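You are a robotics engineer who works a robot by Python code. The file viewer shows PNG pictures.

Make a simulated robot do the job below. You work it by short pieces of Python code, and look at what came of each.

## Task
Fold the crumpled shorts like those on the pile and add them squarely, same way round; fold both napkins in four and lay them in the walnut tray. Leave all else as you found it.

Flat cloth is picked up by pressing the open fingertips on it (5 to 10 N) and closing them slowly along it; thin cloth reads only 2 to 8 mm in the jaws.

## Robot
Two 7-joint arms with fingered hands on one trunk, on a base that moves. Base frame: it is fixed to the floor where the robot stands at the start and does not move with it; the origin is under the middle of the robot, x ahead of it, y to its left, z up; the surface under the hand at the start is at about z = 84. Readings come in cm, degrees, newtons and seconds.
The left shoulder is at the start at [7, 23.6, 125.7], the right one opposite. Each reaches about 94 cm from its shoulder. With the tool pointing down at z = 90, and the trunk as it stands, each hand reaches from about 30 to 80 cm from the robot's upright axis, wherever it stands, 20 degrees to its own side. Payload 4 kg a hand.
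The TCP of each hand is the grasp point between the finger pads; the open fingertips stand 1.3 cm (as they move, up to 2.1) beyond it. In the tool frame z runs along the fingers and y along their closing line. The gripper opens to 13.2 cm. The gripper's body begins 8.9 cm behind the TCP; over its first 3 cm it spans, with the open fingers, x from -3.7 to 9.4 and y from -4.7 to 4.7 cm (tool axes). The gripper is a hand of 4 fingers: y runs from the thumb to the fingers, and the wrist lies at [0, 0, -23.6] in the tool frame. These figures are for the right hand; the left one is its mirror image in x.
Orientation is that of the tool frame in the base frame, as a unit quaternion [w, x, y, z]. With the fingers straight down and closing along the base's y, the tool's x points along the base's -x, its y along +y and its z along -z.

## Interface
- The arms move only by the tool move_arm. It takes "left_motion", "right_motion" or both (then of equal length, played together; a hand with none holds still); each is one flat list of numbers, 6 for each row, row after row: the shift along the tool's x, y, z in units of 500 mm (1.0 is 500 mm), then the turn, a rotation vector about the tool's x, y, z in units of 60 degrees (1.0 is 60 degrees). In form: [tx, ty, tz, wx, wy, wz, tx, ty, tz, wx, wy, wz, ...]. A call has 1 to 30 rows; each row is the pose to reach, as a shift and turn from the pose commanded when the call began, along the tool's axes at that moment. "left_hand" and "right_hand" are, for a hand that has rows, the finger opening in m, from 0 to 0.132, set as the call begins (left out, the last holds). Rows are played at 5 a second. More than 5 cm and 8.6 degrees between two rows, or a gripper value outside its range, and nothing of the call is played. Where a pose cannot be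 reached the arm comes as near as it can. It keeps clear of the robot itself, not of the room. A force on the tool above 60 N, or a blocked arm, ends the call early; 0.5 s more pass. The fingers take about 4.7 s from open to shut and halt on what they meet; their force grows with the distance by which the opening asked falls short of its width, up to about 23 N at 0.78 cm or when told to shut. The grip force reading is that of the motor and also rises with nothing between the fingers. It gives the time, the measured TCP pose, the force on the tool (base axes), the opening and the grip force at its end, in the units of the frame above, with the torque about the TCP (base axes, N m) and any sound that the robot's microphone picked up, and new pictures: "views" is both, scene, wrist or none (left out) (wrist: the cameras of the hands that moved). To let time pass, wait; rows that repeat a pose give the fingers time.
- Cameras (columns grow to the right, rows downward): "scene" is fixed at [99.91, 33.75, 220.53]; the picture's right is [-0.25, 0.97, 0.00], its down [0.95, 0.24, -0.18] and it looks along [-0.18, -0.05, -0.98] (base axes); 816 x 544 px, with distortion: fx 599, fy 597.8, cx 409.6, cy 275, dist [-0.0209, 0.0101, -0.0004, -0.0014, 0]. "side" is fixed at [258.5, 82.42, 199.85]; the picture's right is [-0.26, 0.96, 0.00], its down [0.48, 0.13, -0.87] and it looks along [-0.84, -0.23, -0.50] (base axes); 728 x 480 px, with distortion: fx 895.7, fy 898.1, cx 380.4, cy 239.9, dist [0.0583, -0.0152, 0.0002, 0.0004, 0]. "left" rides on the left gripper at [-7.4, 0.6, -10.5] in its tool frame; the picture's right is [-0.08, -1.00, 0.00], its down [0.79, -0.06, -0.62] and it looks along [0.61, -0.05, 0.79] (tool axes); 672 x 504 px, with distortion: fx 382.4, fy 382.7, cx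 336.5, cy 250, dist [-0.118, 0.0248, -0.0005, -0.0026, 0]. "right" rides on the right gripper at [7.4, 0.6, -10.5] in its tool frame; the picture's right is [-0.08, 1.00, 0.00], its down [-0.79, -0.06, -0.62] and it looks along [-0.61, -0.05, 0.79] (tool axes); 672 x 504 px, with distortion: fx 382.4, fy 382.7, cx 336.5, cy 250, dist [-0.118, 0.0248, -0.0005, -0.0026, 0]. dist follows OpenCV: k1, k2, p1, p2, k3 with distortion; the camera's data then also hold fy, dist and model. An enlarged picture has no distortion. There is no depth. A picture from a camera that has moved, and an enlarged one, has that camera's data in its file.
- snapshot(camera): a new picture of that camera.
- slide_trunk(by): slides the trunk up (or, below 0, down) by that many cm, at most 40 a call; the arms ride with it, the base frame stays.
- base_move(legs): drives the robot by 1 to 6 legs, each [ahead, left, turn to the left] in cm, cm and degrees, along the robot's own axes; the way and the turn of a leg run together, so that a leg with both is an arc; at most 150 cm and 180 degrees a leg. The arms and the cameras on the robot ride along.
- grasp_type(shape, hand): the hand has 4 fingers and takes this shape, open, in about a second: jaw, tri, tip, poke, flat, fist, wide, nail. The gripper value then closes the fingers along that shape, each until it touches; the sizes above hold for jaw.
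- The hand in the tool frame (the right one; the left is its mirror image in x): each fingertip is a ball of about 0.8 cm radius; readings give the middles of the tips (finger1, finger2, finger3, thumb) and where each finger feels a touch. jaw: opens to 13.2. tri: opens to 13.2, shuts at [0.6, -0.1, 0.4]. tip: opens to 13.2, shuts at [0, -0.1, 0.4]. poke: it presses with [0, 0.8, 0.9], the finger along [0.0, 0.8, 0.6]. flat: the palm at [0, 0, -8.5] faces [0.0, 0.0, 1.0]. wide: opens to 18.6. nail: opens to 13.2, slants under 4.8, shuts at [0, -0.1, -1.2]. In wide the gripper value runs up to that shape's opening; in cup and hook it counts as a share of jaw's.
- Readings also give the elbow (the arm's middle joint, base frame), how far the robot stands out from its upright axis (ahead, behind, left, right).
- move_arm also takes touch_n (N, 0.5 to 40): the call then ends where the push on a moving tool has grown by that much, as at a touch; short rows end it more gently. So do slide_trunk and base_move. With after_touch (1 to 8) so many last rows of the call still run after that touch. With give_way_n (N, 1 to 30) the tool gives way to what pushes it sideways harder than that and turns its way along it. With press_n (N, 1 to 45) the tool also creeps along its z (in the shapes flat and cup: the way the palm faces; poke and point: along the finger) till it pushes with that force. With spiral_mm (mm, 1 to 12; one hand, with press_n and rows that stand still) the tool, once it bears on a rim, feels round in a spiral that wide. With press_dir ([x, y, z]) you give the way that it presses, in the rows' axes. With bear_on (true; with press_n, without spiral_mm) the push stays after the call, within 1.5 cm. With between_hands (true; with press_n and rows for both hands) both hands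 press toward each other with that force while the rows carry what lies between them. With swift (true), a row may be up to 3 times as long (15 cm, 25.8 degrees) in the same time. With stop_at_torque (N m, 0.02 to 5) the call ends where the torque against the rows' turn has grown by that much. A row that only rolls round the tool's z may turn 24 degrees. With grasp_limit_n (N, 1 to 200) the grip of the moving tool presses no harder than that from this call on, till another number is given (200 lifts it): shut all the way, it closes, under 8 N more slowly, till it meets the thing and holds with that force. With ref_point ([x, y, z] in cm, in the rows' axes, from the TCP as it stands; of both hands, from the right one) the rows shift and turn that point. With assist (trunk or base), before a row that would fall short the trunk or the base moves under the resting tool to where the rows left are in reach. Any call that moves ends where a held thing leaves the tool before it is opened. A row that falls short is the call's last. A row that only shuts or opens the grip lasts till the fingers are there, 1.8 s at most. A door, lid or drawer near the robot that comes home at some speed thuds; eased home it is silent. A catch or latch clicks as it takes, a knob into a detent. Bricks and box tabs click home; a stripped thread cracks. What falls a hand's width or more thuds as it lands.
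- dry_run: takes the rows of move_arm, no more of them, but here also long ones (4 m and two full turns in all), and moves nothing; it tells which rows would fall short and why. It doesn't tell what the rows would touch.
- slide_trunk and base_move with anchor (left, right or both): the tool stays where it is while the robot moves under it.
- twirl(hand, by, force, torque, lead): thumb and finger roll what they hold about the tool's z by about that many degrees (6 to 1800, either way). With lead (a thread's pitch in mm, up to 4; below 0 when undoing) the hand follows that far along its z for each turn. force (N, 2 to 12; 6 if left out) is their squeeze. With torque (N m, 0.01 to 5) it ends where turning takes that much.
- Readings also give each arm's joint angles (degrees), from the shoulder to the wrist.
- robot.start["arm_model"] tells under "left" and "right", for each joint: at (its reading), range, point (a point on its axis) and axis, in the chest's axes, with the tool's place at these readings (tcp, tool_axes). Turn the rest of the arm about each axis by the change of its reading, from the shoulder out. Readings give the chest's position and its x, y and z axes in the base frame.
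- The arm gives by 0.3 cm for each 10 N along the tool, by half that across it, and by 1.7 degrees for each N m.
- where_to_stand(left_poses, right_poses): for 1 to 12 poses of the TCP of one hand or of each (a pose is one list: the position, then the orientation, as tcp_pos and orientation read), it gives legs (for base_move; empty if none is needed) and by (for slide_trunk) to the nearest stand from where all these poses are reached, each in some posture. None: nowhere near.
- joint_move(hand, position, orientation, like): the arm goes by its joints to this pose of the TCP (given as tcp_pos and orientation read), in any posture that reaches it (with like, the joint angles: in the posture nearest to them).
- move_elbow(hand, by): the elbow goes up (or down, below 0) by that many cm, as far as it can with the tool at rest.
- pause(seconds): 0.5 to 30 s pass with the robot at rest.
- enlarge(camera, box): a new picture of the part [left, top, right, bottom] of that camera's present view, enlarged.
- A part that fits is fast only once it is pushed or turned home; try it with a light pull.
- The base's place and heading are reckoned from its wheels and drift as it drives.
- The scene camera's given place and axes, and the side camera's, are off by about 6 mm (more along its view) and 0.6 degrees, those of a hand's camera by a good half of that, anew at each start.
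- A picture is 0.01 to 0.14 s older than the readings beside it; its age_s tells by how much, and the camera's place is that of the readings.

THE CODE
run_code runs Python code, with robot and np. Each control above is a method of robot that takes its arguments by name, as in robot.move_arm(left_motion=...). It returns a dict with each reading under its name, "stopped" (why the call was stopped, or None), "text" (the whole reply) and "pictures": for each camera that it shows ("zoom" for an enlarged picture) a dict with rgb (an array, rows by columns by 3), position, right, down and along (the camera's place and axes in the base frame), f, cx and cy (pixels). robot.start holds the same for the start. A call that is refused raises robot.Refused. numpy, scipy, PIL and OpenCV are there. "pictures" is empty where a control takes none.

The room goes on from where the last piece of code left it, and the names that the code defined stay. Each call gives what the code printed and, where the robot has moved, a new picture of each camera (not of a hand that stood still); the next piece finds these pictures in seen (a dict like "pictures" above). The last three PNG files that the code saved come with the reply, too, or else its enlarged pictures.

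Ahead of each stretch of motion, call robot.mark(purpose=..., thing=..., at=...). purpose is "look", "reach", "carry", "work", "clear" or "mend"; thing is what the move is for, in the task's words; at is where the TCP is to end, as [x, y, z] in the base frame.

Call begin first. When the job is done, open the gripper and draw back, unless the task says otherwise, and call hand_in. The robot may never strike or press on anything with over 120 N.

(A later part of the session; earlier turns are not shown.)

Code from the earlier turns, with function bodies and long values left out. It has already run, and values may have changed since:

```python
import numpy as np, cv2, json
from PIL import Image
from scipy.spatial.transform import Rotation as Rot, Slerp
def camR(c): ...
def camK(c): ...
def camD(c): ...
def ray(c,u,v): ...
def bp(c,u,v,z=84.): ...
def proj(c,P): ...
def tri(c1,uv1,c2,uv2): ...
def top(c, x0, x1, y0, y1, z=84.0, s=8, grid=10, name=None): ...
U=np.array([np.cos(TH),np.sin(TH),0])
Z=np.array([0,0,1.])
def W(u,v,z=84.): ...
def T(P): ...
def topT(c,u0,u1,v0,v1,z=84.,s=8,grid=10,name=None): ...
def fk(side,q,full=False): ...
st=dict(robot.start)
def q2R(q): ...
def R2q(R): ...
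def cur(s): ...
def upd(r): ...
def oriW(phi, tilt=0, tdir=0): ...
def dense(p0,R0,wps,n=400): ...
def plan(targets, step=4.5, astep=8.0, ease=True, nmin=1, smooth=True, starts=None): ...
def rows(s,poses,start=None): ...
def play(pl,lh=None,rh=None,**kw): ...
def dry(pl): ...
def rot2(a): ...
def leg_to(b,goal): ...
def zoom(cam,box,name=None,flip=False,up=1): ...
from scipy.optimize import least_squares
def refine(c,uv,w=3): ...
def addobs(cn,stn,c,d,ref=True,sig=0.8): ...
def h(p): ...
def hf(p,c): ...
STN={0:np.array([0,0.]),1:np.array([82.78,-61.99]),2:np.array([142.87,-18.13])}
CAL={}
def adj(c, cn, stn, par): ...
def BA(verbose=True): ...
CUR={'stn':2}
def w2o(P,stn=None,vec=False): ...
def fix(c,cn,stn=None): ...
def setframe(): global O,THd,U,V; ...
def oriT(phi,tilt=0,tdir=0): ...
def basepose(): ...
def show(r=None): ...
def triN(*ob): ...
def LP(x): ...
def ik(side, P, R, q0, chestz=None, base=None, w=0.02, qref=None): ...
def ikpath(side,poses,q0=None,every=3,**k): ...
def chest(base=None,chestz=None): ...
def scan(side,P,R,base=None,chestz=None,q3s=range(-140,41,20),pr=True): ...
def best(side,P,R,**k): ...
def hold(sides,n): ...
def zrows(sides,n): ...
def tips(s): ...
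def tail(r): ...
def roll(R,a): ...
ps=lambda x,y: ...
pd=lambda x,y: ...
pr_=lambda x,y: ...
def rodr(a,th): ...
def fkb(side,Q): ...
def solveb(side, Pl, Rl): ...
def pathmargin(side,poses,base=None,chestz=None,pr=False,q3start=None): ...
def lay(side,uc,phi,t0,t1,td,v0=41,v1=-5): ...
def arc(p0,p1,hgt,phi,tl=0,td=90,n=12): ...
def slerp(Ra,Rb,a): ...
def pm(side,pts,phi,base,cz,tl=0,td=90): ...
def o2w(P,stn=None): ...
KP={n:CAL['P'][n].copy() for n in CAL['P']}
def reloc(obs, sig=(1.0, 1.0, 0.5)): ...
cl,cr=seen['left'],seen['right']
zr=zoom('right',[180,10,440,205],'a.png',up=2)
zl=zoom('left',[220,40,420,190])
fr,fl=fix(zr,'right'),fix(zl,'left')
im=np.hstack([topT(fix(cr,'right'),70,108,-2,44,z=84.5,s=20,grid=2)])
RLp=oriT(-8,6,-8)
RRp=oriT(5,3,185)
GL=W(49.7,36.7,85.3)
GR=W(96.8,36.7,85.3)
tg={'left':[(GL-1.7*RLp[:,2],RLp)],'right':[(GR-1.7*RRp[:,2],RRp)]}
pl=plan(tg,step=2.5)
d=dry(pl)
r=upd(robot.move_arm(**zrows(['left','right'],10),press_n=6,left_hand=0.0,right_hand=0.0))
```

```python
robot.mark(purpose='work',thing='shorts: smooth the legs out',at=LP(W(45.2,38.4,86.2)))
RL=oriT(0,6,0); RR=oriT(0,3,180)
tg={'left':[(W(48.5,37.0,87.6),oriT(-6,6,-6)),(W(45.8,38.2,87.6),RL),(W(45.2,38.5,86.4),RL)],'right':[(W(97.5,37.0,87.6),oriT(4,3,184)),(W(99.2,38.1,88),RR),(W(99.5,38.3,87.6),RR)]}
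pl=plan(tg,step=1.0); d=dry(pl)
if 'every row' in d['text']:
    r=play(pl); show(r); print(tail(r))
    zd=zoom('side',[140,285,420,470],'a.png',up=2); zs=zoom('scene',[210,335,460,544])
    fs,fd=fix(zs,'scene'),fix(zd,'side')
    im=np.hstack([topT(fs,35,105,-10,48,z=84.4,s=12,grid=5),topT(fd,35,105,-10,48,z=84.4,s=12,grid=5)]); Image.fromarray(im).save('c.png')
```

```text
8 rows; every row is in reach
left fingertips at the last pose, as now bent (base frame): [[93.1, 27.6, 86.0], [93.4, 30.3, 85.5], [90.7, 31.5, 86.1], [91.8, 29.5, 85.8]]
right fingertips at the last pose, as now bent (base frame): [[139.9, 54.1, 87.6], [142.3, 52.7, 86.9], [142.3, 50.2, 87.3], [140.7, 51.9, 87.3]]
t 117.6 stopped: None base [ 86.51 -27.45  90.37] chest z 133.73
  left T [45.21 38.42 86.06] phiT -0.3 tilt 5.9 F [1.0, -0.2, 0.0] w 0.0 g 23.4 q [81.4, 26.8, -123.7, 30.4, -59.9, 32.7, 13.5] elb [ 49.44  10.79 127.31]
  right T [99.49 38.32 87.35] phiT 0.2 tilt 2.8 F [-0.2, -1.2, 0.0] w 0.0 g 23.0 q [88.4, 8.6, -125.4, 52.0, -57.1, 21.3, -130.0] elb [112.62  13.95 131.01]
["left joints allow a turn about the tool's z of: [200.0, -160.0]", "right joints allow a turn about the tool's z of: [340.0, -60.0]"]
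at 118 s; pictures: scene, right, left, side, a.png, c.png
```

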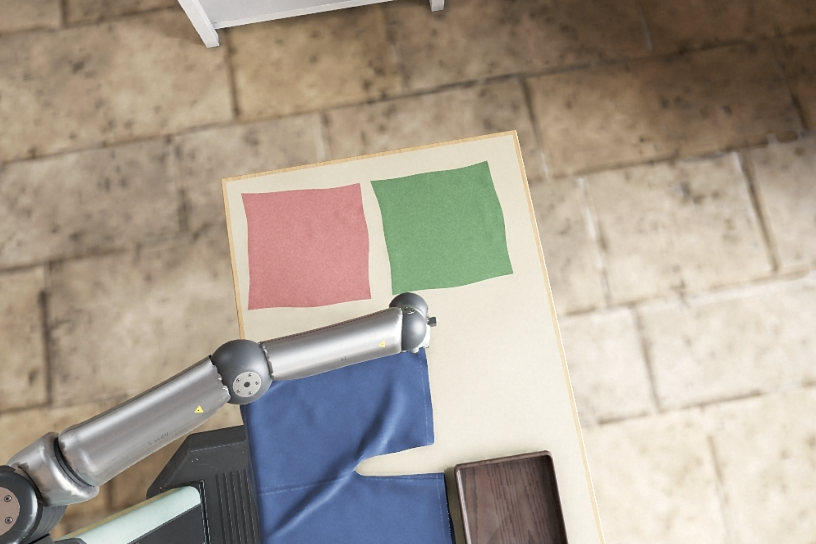

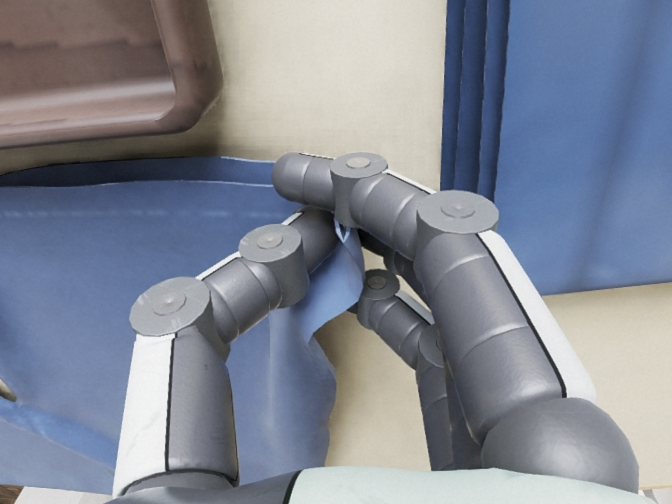

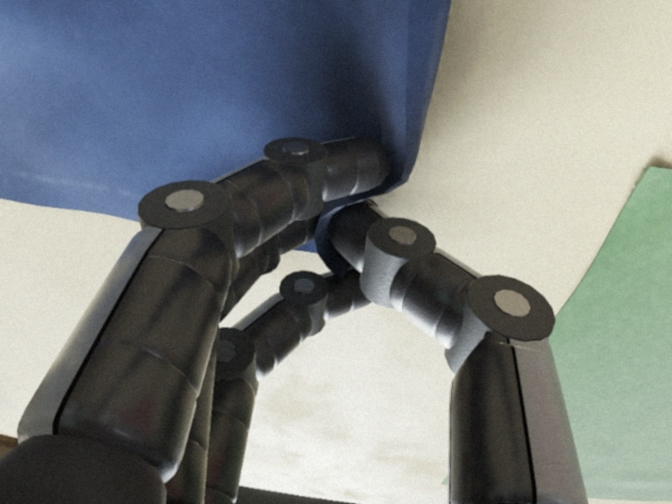

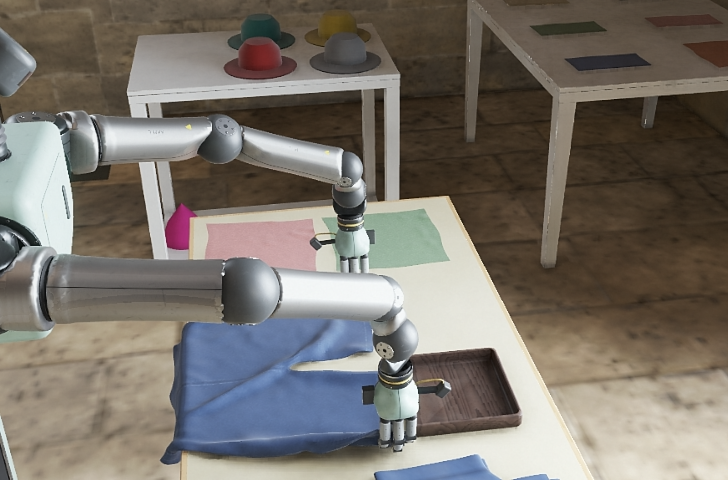

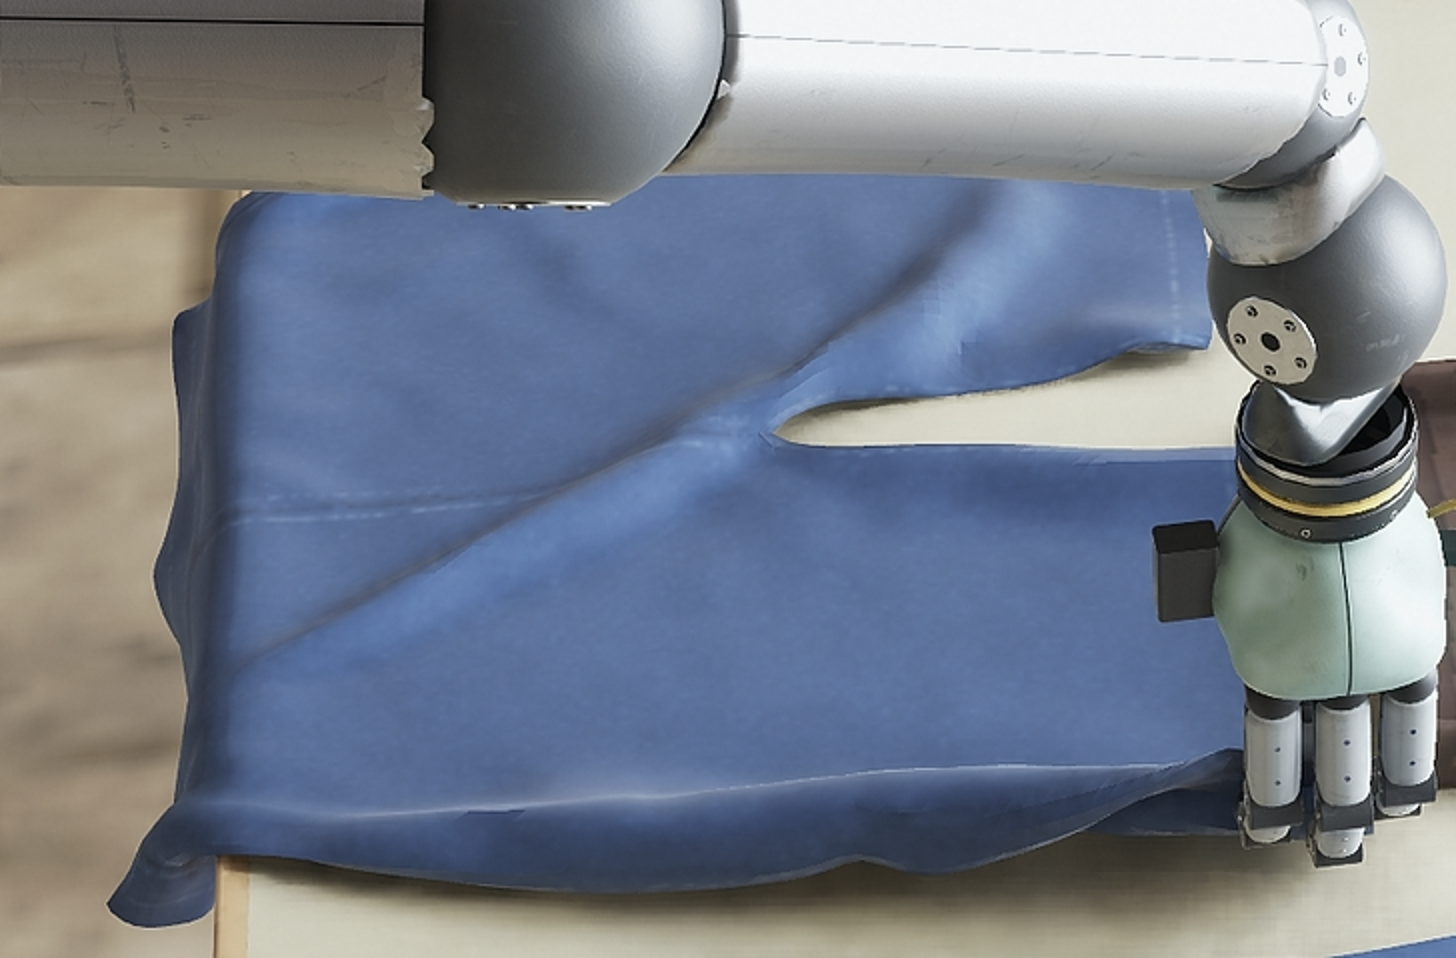

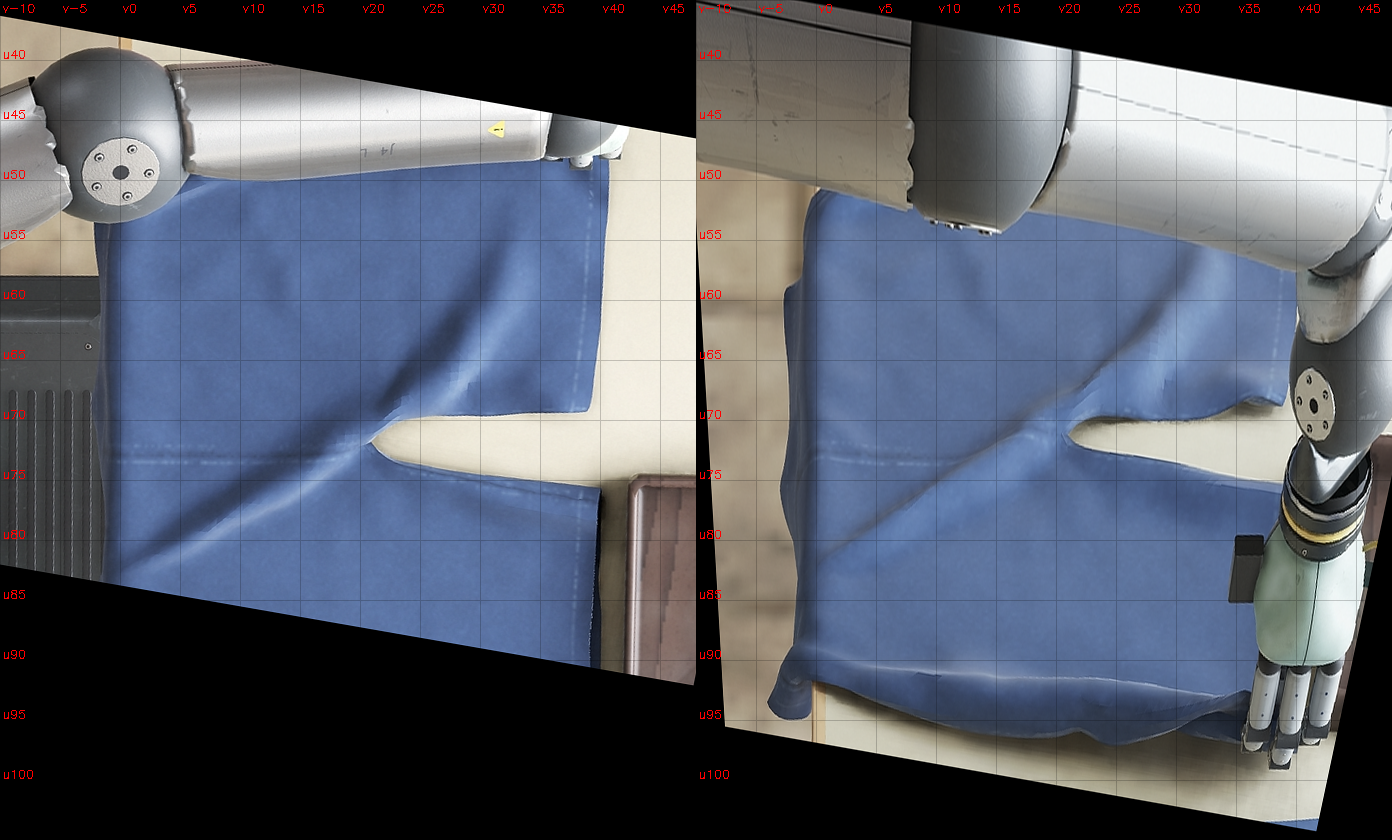

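```python
PL,RL=cur('left')
wl=[(PL+(0.1*Z-0.08*U)*i,RL) for i in range(1,8)]
Rn=oriT(-15)
p2=plan({'left':[(wl[-1][0]+4*Z,RL),(W(62,24,99),oriT(-5)),(W(84,6,99),oriT(-12)),(W(92.4,3.2,95),Rn)]},step=4.2,starts={'left':wl[-1]})
pl={'left':wl+p2['left']}
d=dry(pl); print(pathmargin('left',pl['left'],pr=True))
d2=dry({'left':pl['left'][::2]+[(W(92.4,3.2,90),Rn),(W(92.4,3.2,85.3),Rn),(W(90,3.2,93),Rn),(W(84,3.2,100),Rn)]})
```

```text
25 rows; every row is in reach
left fingertips at the last pose, as now bent (base frame): [[150.0, 15.6, 95.1], [151.1, 18.1, 94.5], [148.8, 20.0, 95.3], [149.6, 17.9, 95.0]]
    [45. 38. 86.] [  84.   27. -135.   35.  -51.   39.   23.] m 12 [ 49.  11. 128.]
    [45. 38. 87.] [  85.   27. -135.   35.  -51.   39.   23.] m 12 [ 49.  11. 129.]
    [45. 38. 93.] [  91.   33. -125.   44.  -63.   30.   16.] m 21 [ 46.  10. 133.]
    [56. 29. 98.] [ 107.   43. -125.   92.  -65.   13.   44.] m 19 [ 41.   6. 140.]
    [68. 18. 99.] [ 111.   35. -125.  117.  -62.    6.   71.] m 22 [ 45.   8. 143.]
    [80.  8. 99.] [ 107.   17. -115.  128.  -65.    1.   97.] m 16 [ 55.  12. 142.]
    [92.  3. 95.] [ 103.   -7. -115.  117.  -61.    0.  106.] m 16 [ 70.  13. 140.]
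12.0
17 rows; every row is in reach
left fingertips at the last pose, as now bent (base frame): [[142.4, 12.1, 100.1], [143.5, 14.6, 99.5], [141.2, 16.5, 100.3], [142.0, 14.3, 100.0]]
at 118 s; pictures: scene, side
```

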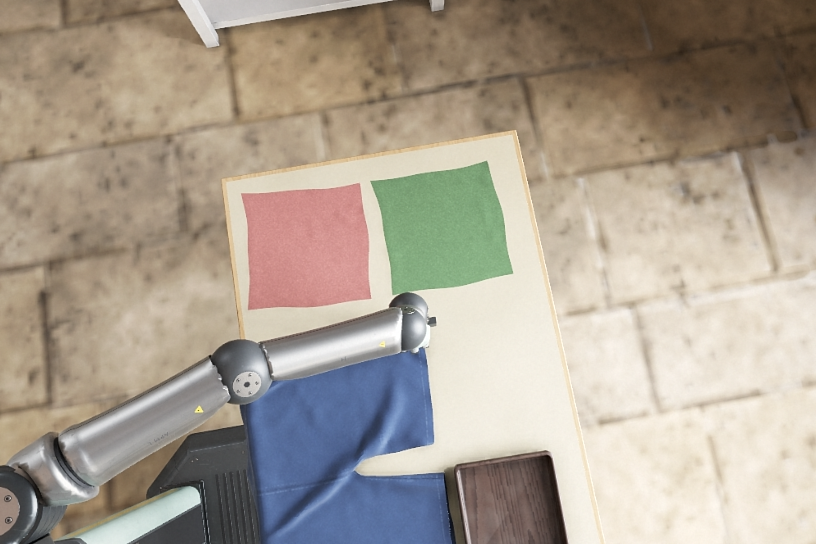

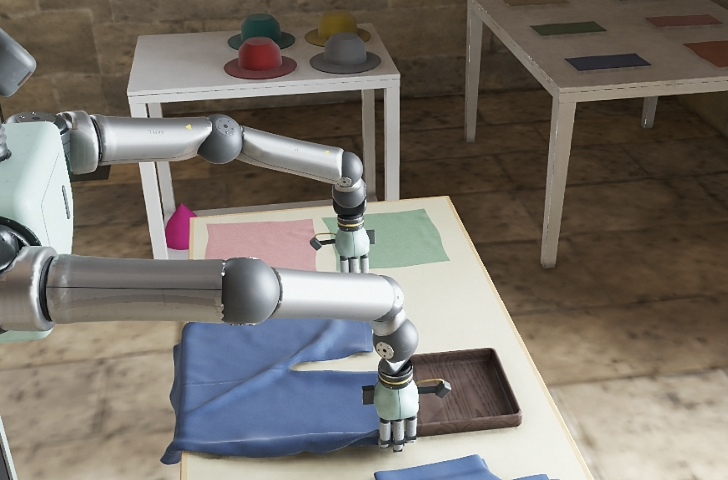

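```python
robot.mark(purpose='reach',thing='side seam of the shorts near the waist',at=LP(W(92.4,3.2,85.3)))
r=play(pl,lh=4.4); show(r); print(tail(r))
zl=zoom('left',[150,0,520,280],'a.png',up=2); zs=zoom('scene',[210,310,460,544])
fs,fl=fix(zs,'scene'),fix(zl,'left')
topT(fs,35,90,-10,48,z=84.4,s=16,grid=2,name='b.png')
topT(fl,84,102,-6,12,z=84.6,s=40,grid=1,name='c.png')
```

```text
t 123.5 stopped: None base [ 86.51 -27.45  90.37] chest z 133.73
  left T [92.59  3.51 95.24] phiT -14.7 tilt 0.1 F [0.0, -0.3, 0.0] w 4.39 g 0.0 q [96.8, -4.2, -109.0, 116.1, -69.4, -2.4, 104.0] elb [ 68.38  13.58 136.8 ]
  right T [99.63 38.26 87.34] phiT 0.2 tilt 2.9 F [-0.3, -0.9, -0.4] w 0.0 g 23.1 q [88.3, 8.6, -125.5, 51.9, -57.1, 21.3, -130.0] elb [112.53  14.   130.91]
["left joints allow a turn about the tool's z of: [270.0, -70.0]"]
at 124 s; pictures: scene, left, side, a.png, b.png, c.png
```

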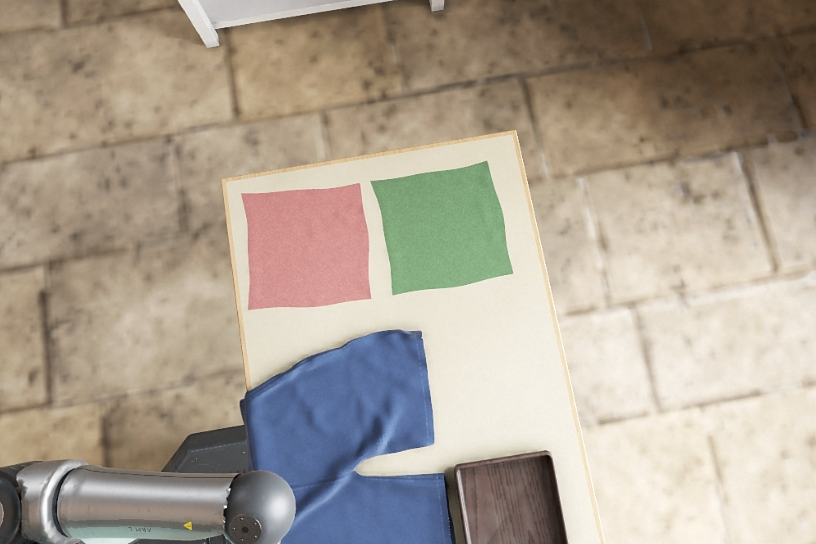

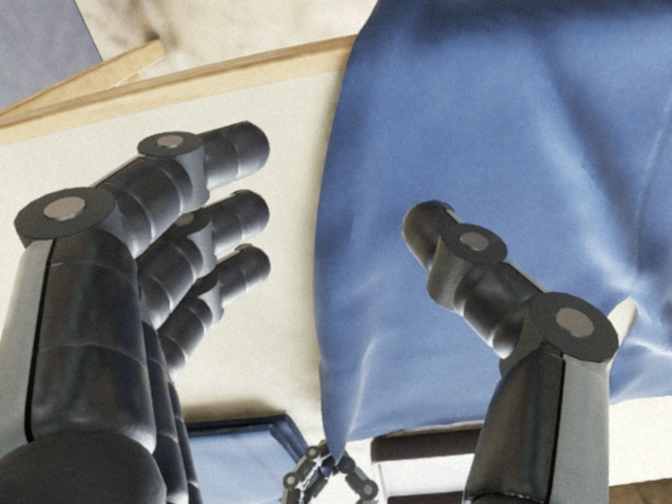

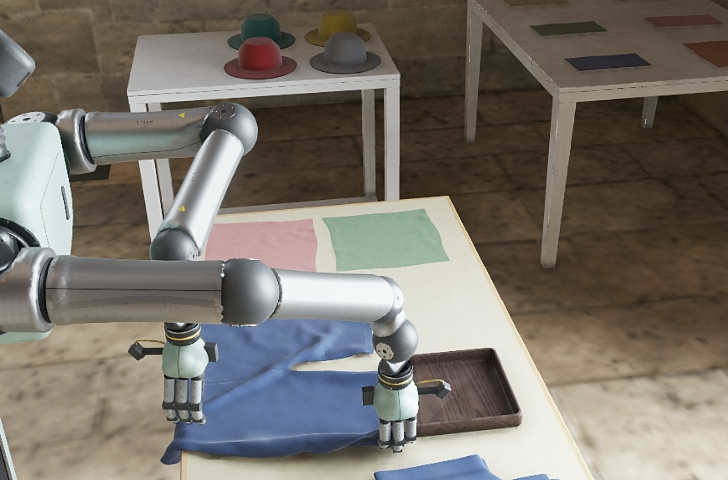

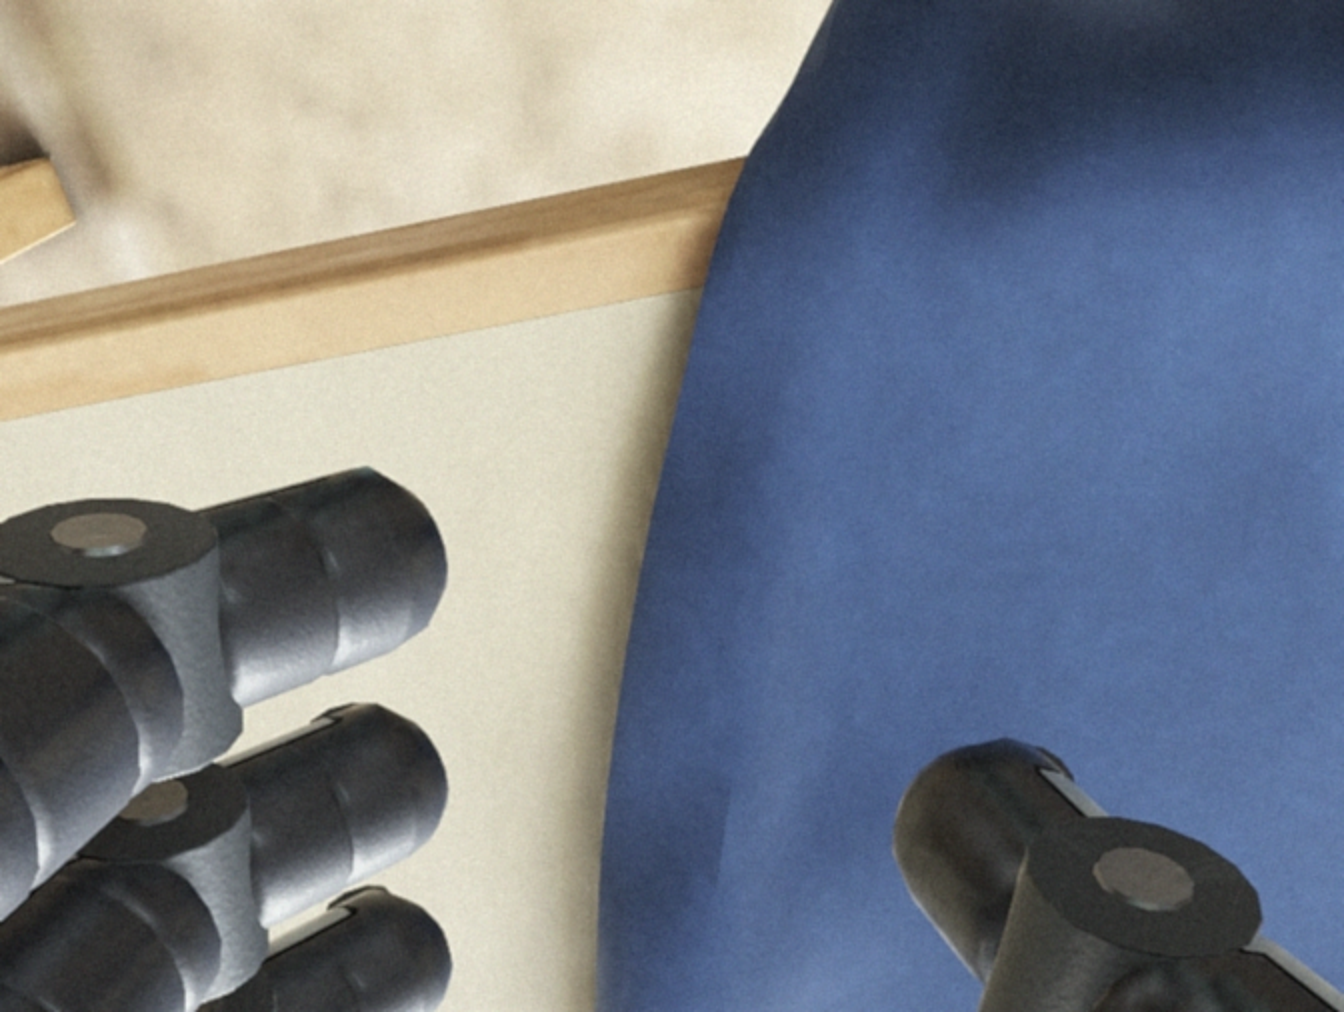

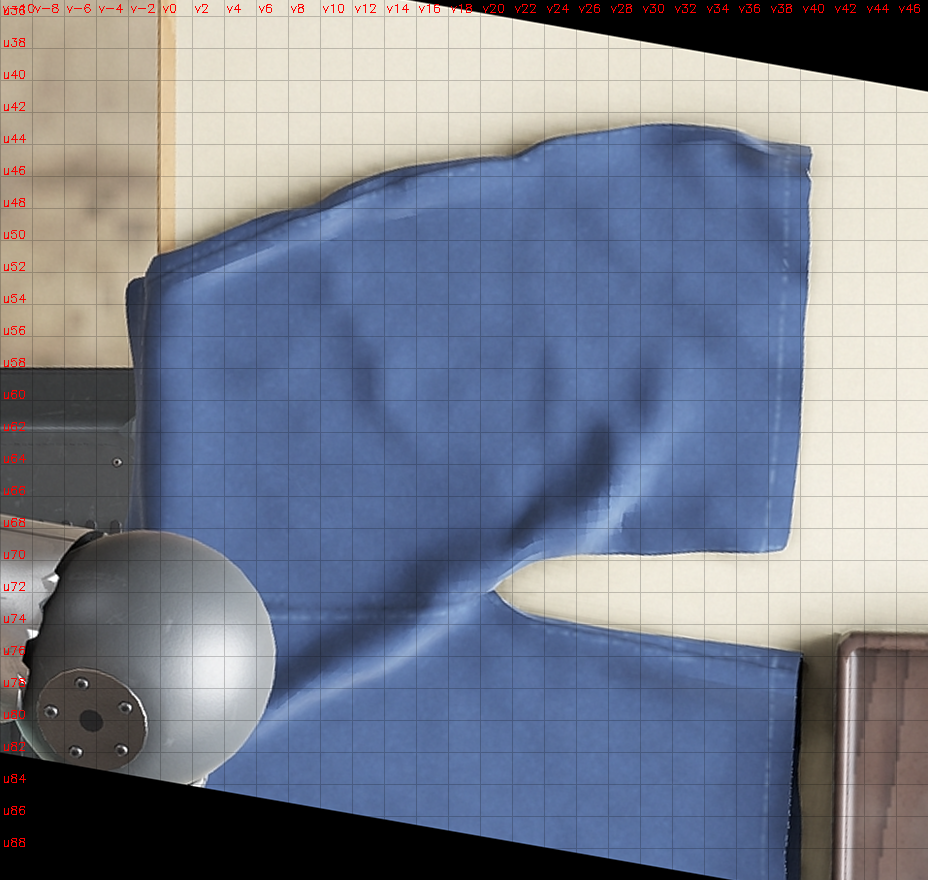

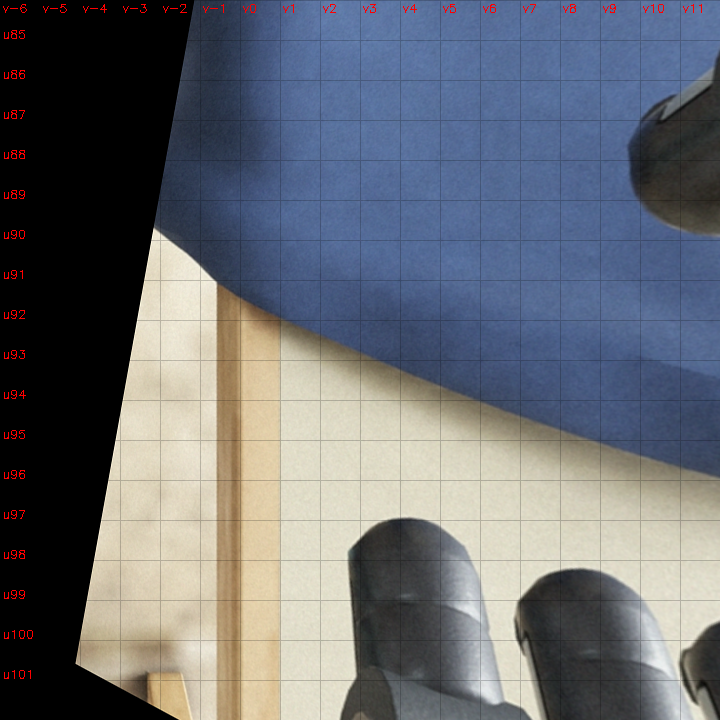

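```python
for bu in (56.5,52,48):
  for tl,td in ((0,0),(15,130),(22,130),(22,150),(28,120)):
    b=(bu,-27.4,90.4); o=bu
    print(bu,tl,td,'R %.0f'%pathmargin('right',[(W(o,38.5,106),oriT(0,tl,td)),(W((o+45.5)/2-2,38.5,98),oriT(0,tl,td)),(W(45.5,38.5,86.7),oriT(0,tl,td))],b),end=' | ')
  print('L %.0f'%pathmargin('left',[(W(o,3.9,97),oriT(0)),(W(53,3.9,87),oriT(15))],b))
Rn=oriT(-20); G=W(92.5,3.8,85.3)
pl=plan({'left':[(G+1.6*Z,Rn)]},step=2.5); d=dry(pl)
if 'every row' in d['text']:
    r=play(pl,lh=3.5)
    r=upd(robot.move_arm(**zrows(['left'],8),press_n=7)); show(r); print(tail(r)); print(tips('left'))
    zl=zoom('left',[180,90,480,315],'a.png')
```

```text
56.5 0 0 R -99 | 56.5 15 130 R 7 | 56.5 22 130 R 19 | 56.5 22 150 R 18 | 56.5 28 120 R 24 | L 17
52 0 0 R -2 | 52 15 130 R 19 | 52 22 130 R 27 | 52 22 150 R 27 | 52 28 120 R 31 | L 17
48 0 0 R -2 | 48 15 130 R 25 | 48 22 130 R 32 | 48 22 150 R 32 | 48 28 120 R 32 | L 17
5 rows; every row is in reach
left fingertips at the last pose, as now bent (base frame): [[153.1, 16.1, 86.4], [153.0, 18.4, 86.4], [152.8, 20.7, 86.3], [146.8, 17.9, 86.5]]
t 126.8 stopped: None base [ 86.51 -27.45  90.37] chest z 133.75
  left T [92.4   3.74 85.4 ] phiT -20.0 tilt 0.4 F [-0.4, 0.4, 6.9] w 3.59 g 0.1 q [86.3, -6.7, -119.5, 106.2, -63.0, -11.2, 91.1] elb [ 69.55  13.27 130.1 ]
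  right T [99.63 38.25 87.38] phiT 0.2 tilt 2.9 F [-0.3, -0.9, -0.4] w 0.0 g 22.4 q [88.3, 8.6, -125.5, 51.9, -57.1, 21.3, -130.0] elb [112.51  14.   130.9 ]
['left_mean force: [-0.14, -0.02, 0.89]', 'right_mean force: [-0.36, -0.99, -0.36]', "left joints allow a turn about the tool's z of: [160.0, -90.0]"]
[[94.04  0.74 84.9 ]
 [94.85  2.83 84.98]
 [95.5   5.   84.87]
 [89.83  4.65 85.14]]
at 127 s; pictures: scene, left, side, a.png
```

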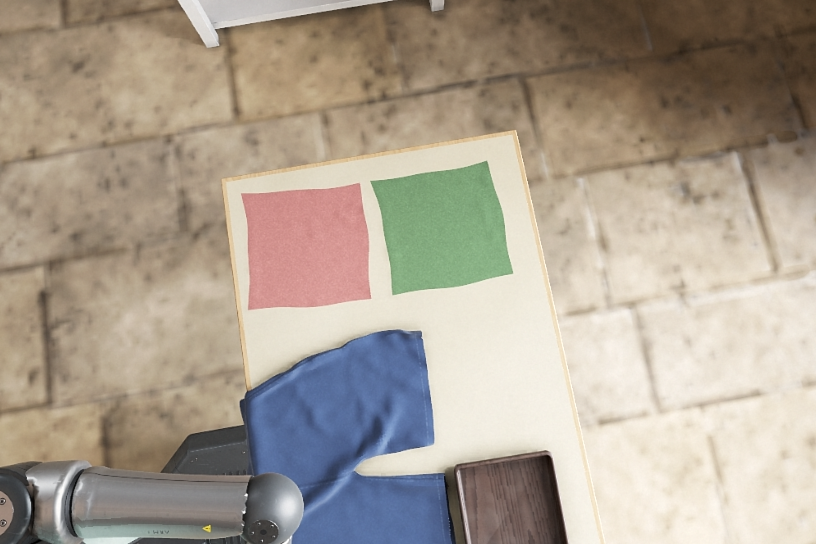

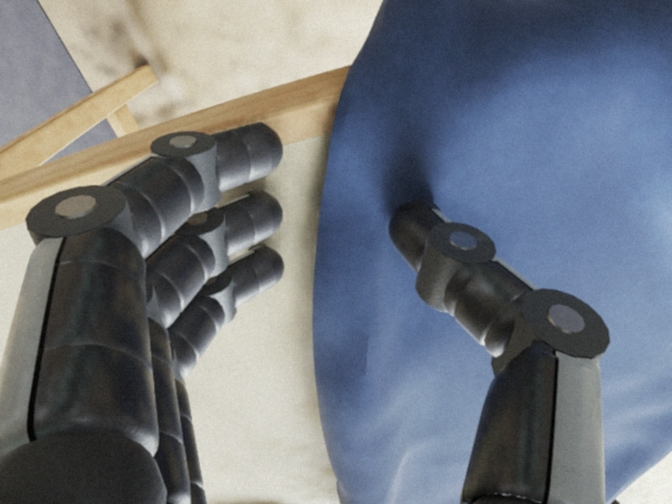

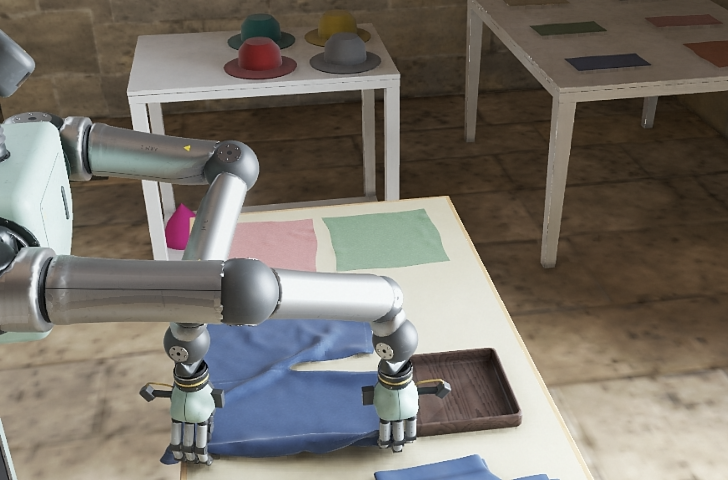

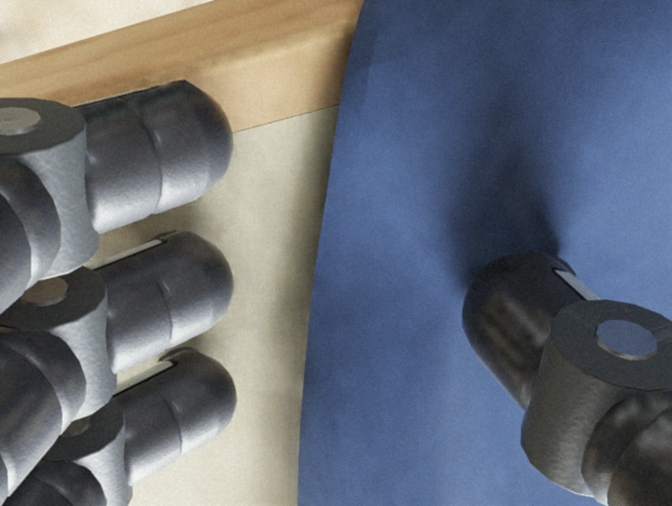

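```python
r=upd(robot.move_arm(**zrows(['left'],9),press_n=6,left_hand=0.0)); show(r); print(tail(r)); print(st['left_fingertips'])
zl=zoom('left',[180,90,480,315],'a.png')
tg={'left':[(W(91.6,3.8,89),oriT(-15)),(W(89.3,3.8,93.5),oriT(-8)),(W(87,3.8,96.5),oriT(0))],'right':[(W(98.6,38.3,94),oriT(0,3,180)),(W(94,38.3,101),oriT(0,6,150)),(W(87.5,38.3,106.5),oriT(0,10,135))]}
pl=plan(tg,step=3); d=dry(pl)
```

```text
t 130.6 stopped: None base [ 86.51 -27.45  90.37] chest z 133.73
  left T [92.35  3.79 85.36] phiT -20.2 tilt 0.3 F [-1.2, 0.0, 5.8] w 0.07 g 23.0 q [86.3, -6.5, -119.5, 106.2, -62.9, -11.3, 90.8] elb [ 69.47  13.3  130.01]
  right T [99.62 38.24 87.36] phiT 0.2 tilt 2.8 F [-0.2, -1.2, -0.3] w 0.0 g 23.6 q [88.3, 8.6, -125.5, 51.9, -57.1, 21.4, -130.0] elb [112.51  14.   130.9 ]
['left_mean force: [-1.38, 0.33, 5.29]', 'left_touch: [-, [0.05, 0.17, 1.48], -, -]', 'right_mean force: [-0.09, -1.17, -0.33]', "left joints allow a turn about the tool's z of: [160.0, -90.0]"]
[[-2.29, -0.74, 0.05], [-0.03, 0.39, 0.61], [2.33, -0.68, 0.25], [0.02, -1.29, 0.16]]
9 rows; every row is in reach
left fingertips at the last pose, as now bent (base frame): [[145.4, 13.5, 96.1], [145.5, 16.1, 95.6], [143.5, 17.7, 96.0], [143.9, 15.3, 96.0]]
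right fingertips at the last pose, as now bent (base frame): [[128.8, 49.1, 107.1], [131.2, 47.8, 105.8], [131.1, 45.2, 106.3], [130.0, 47.2, 106.6]]
at 131 s; pictures: scene, left, side, a.png
```

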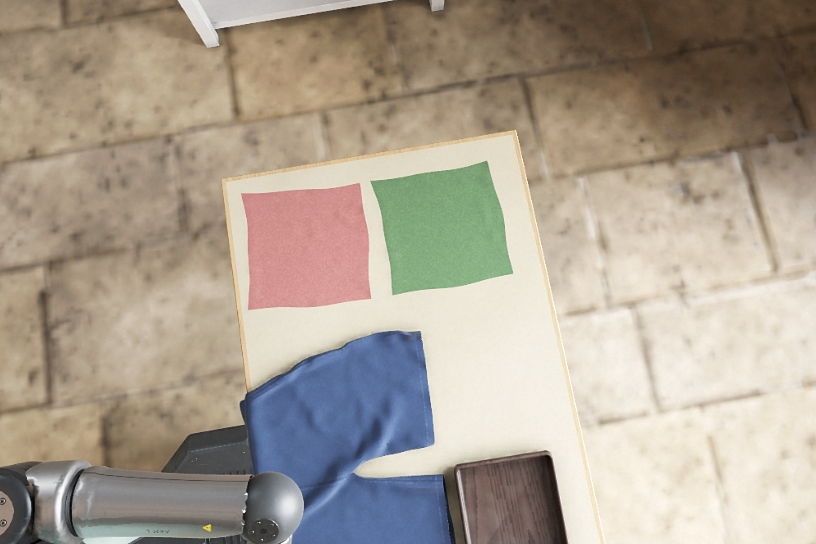

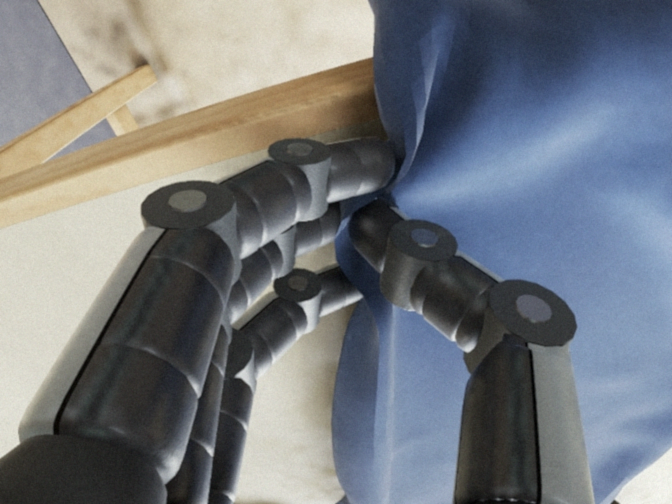

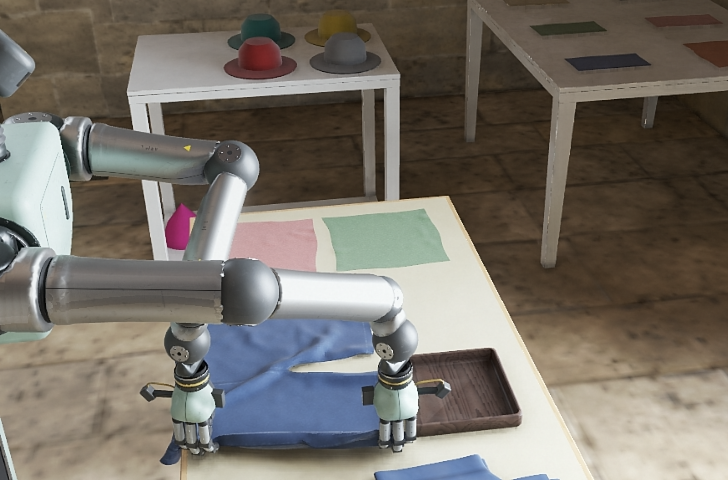

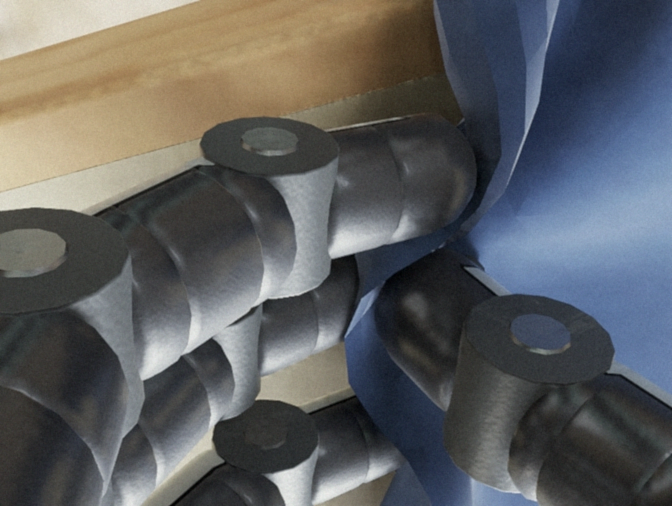

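```python
robot.mark(purpose='work',thing='shorts: fold the right leg over the left',at=LP(W(45.5,38.4,86.8)))
r=play(pl); show(r); print(tail(r))
```

```text
t 132.9 stopped: None base [ 86.51 -27.45  90.37] chest z 133.46
  left T [87.    3.83 96.39] phiT 0.1 tilt 0.3 F [-1.5, 3.1, 0.6] w 0.0 g 22.9 q [98.9, 5.1, -109.3, 125.5, -69.7, -3.8, 118.3] elb [ 62.62  13.82 137.8 ]
  right T [ 87.5   38.32 106.45] phiT 0.7 tilt 9.8 F [1.4, -3.6, -1.9] w 0.0 g 23.0 q [105.9, 6.1, -113.2, 65.9, -66.5, 20.3, -117.1] elb [110.71  13.18 141.79]
["left joints allow a turn about the tool's z of: [300.0, -50.0]", "right joints allow a turn about the tool's z of: [300.0, -80.0]"]
at 133 s; pictures: scene, right, left, side
```

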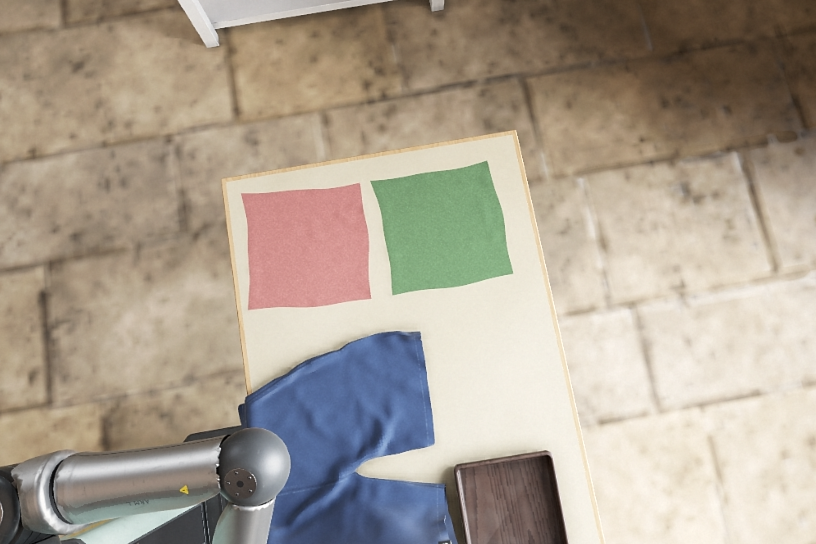

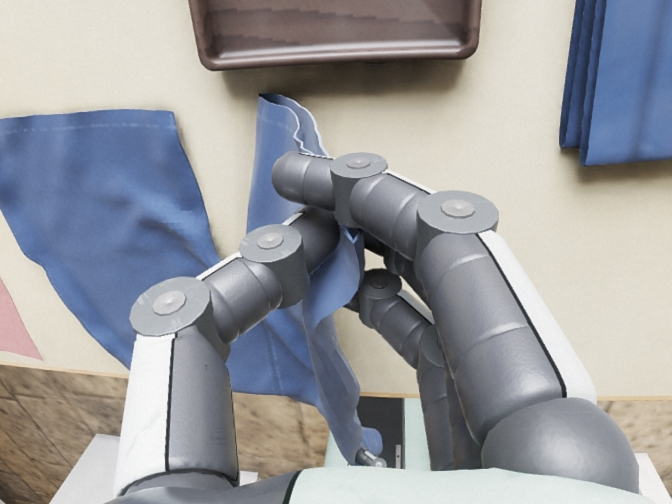

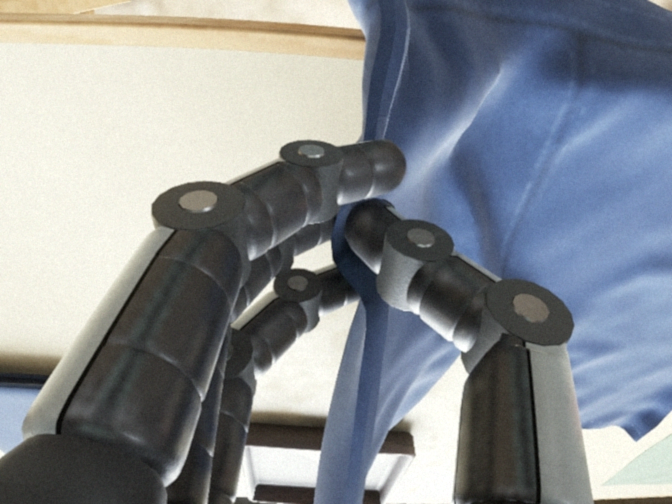

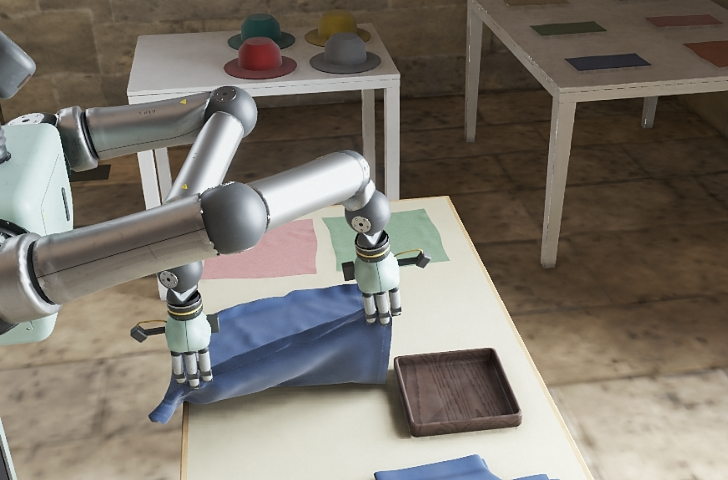

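```python
b=basepose(); lg=leg_to(b,[b[0]-29.5,b[1],b[2]]); print(lg)
r=upd(robot.base_move(legs=[lg])); show(r); print(tail(r))
```

```text
[0.19261676766931848, 29.499371159074098, 0.0]
t 136.4 stopped: None base [ 56.53 -27.34  89.87] chest z 133.46
  left T [57.41  3.95 96.35] phiT -0.2 tilt 0.2 F [-1.5, 3.4, 1.0] w 0.0 g 23.2 q [98.8, 5.1, -109.3, 125.5, -69.7, -3.8, 118.3] elb [ 32.91  14.12 137.81]
  right T [ 58.18  38.42 106.5 ] phiT -0.1 tilt 9.9 F [1.8, -3.6, -1.5] w 0.0 g 23.1 q [105.8, 6.3, -113.0, 66.1, -66.6, 20.3, -116.7] elb [ 81.1   13.22 141.81]
[]
at 136 s; pictures: scene, right, left, side
```

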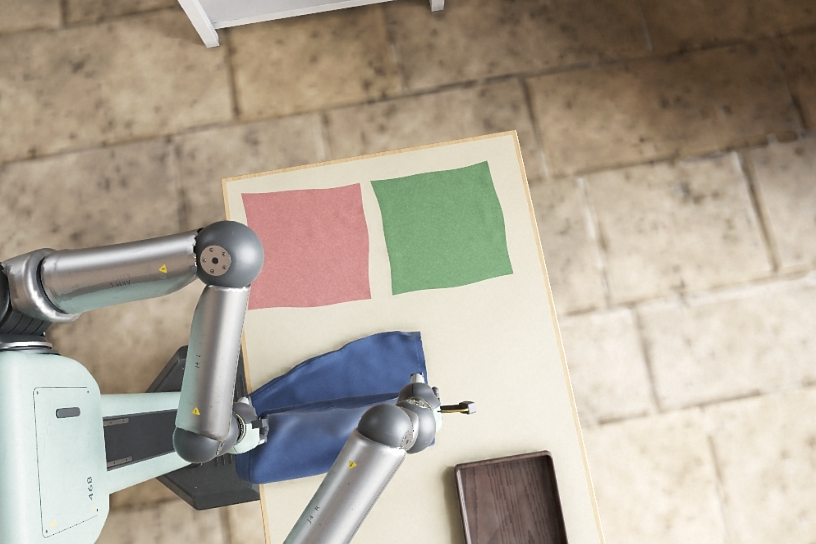

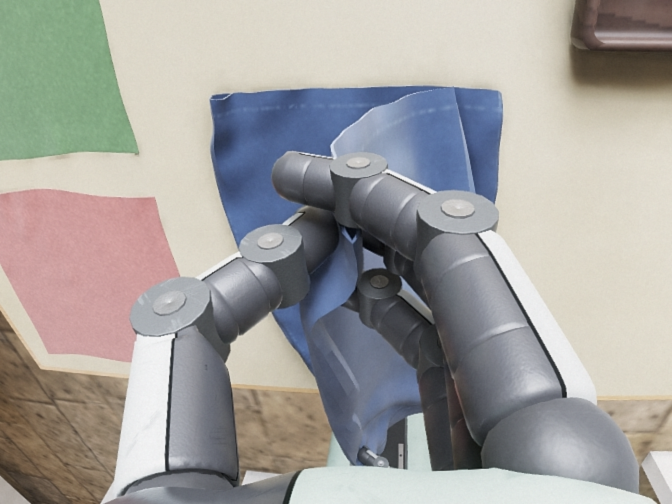

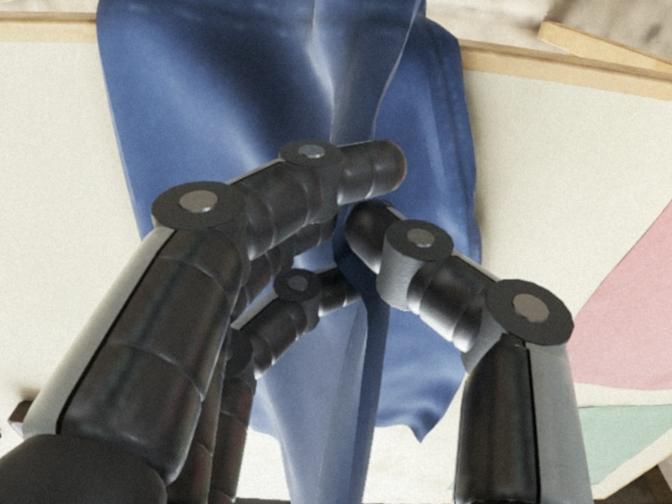

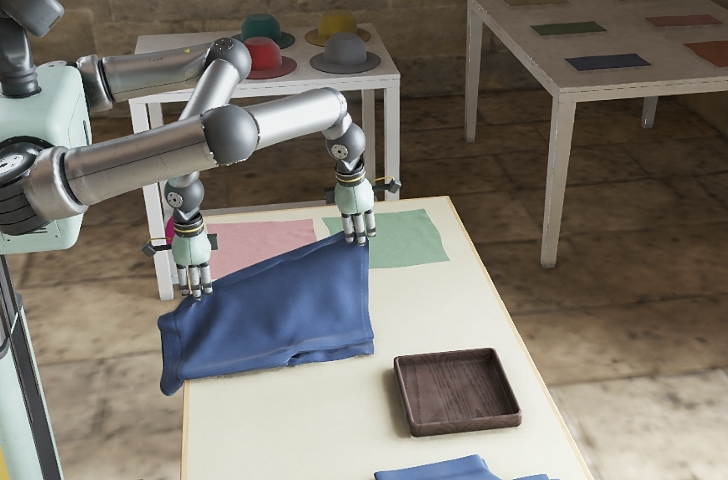

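```python
cr=seen['right']
reloc([('right',cr,'p3',refine(cr,(155,197))),('right',cr,'g4',refine(cr,(139,154))),('right',cr,'C00',(43,369))])
show(); c=fix(cr,'right')
for p in [(211,97),(502,91),(456,87)]: print(T(bp(c,*p,z=84.5)))
for tl,td in ((20,90),(25,90),(30,90),(30,70),(25,105),(35,80)):
    print(tl,td,pathmargin('right',[cur('right'),(W(51,38.4,100),oriT(0,(tl+10)/2,(td+135)/2)),(W(45,38.4,87.2),oriT(0,tl,td))]))
for tl,td in ((0,0),(15,0),(25,0)):
    print(tl,td,pathmargin('left',[cur('left'),(W(54,3.9,92),oriT(8,tl/2,td)),(W(51.3,3.9,87.2),oriT(15,tl,td))]))
```

```text
reloc change [-0.05  0.19 -0.41] res cm [ 0.06  0.19 -0.07  0.05  0.02 -0.25]
t 136.4 stopped: None base [ 56.56 -27.15  89.46] chest z 133.46
  left T [57.67  4.14 96.35] phiT -0.6 tilt 0.2 F [-1.5, 3.4, 1.0] w 0.0 g 23.2 q [98.8, 5.1, -109.3, 125.5, -69.7, -3.8, 118.3] elb [ 33.25  14.48 137.81]
  right T [ 58.69  38.6  106.5 ] phiT -0.5 tilt 9.9 F [1.8, -3.6, -1.5] w 0.0 g 23.1 q [105.8, 6.3, -113.0, 66.1, -66.6, 20.3, -116.7] elb [ 81.43  13.24 141.81]
[44.43 40.35 84.5 ]
[69.26 39.24 84.5 ]
[65.53 39.69 84.5 ]
20 90 5.587416290977043
25 90 9.809971440284276
30 90 12.11476448381727
30 70 1.1690629668011994
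25 105 14.801256031181174
35 80 7.528283150626992
0 0 17.25879872218897
15 0 14.46465380501138
25 0 12.849070423974752
at 136 s; pictures: none, as the robot has not moved
```

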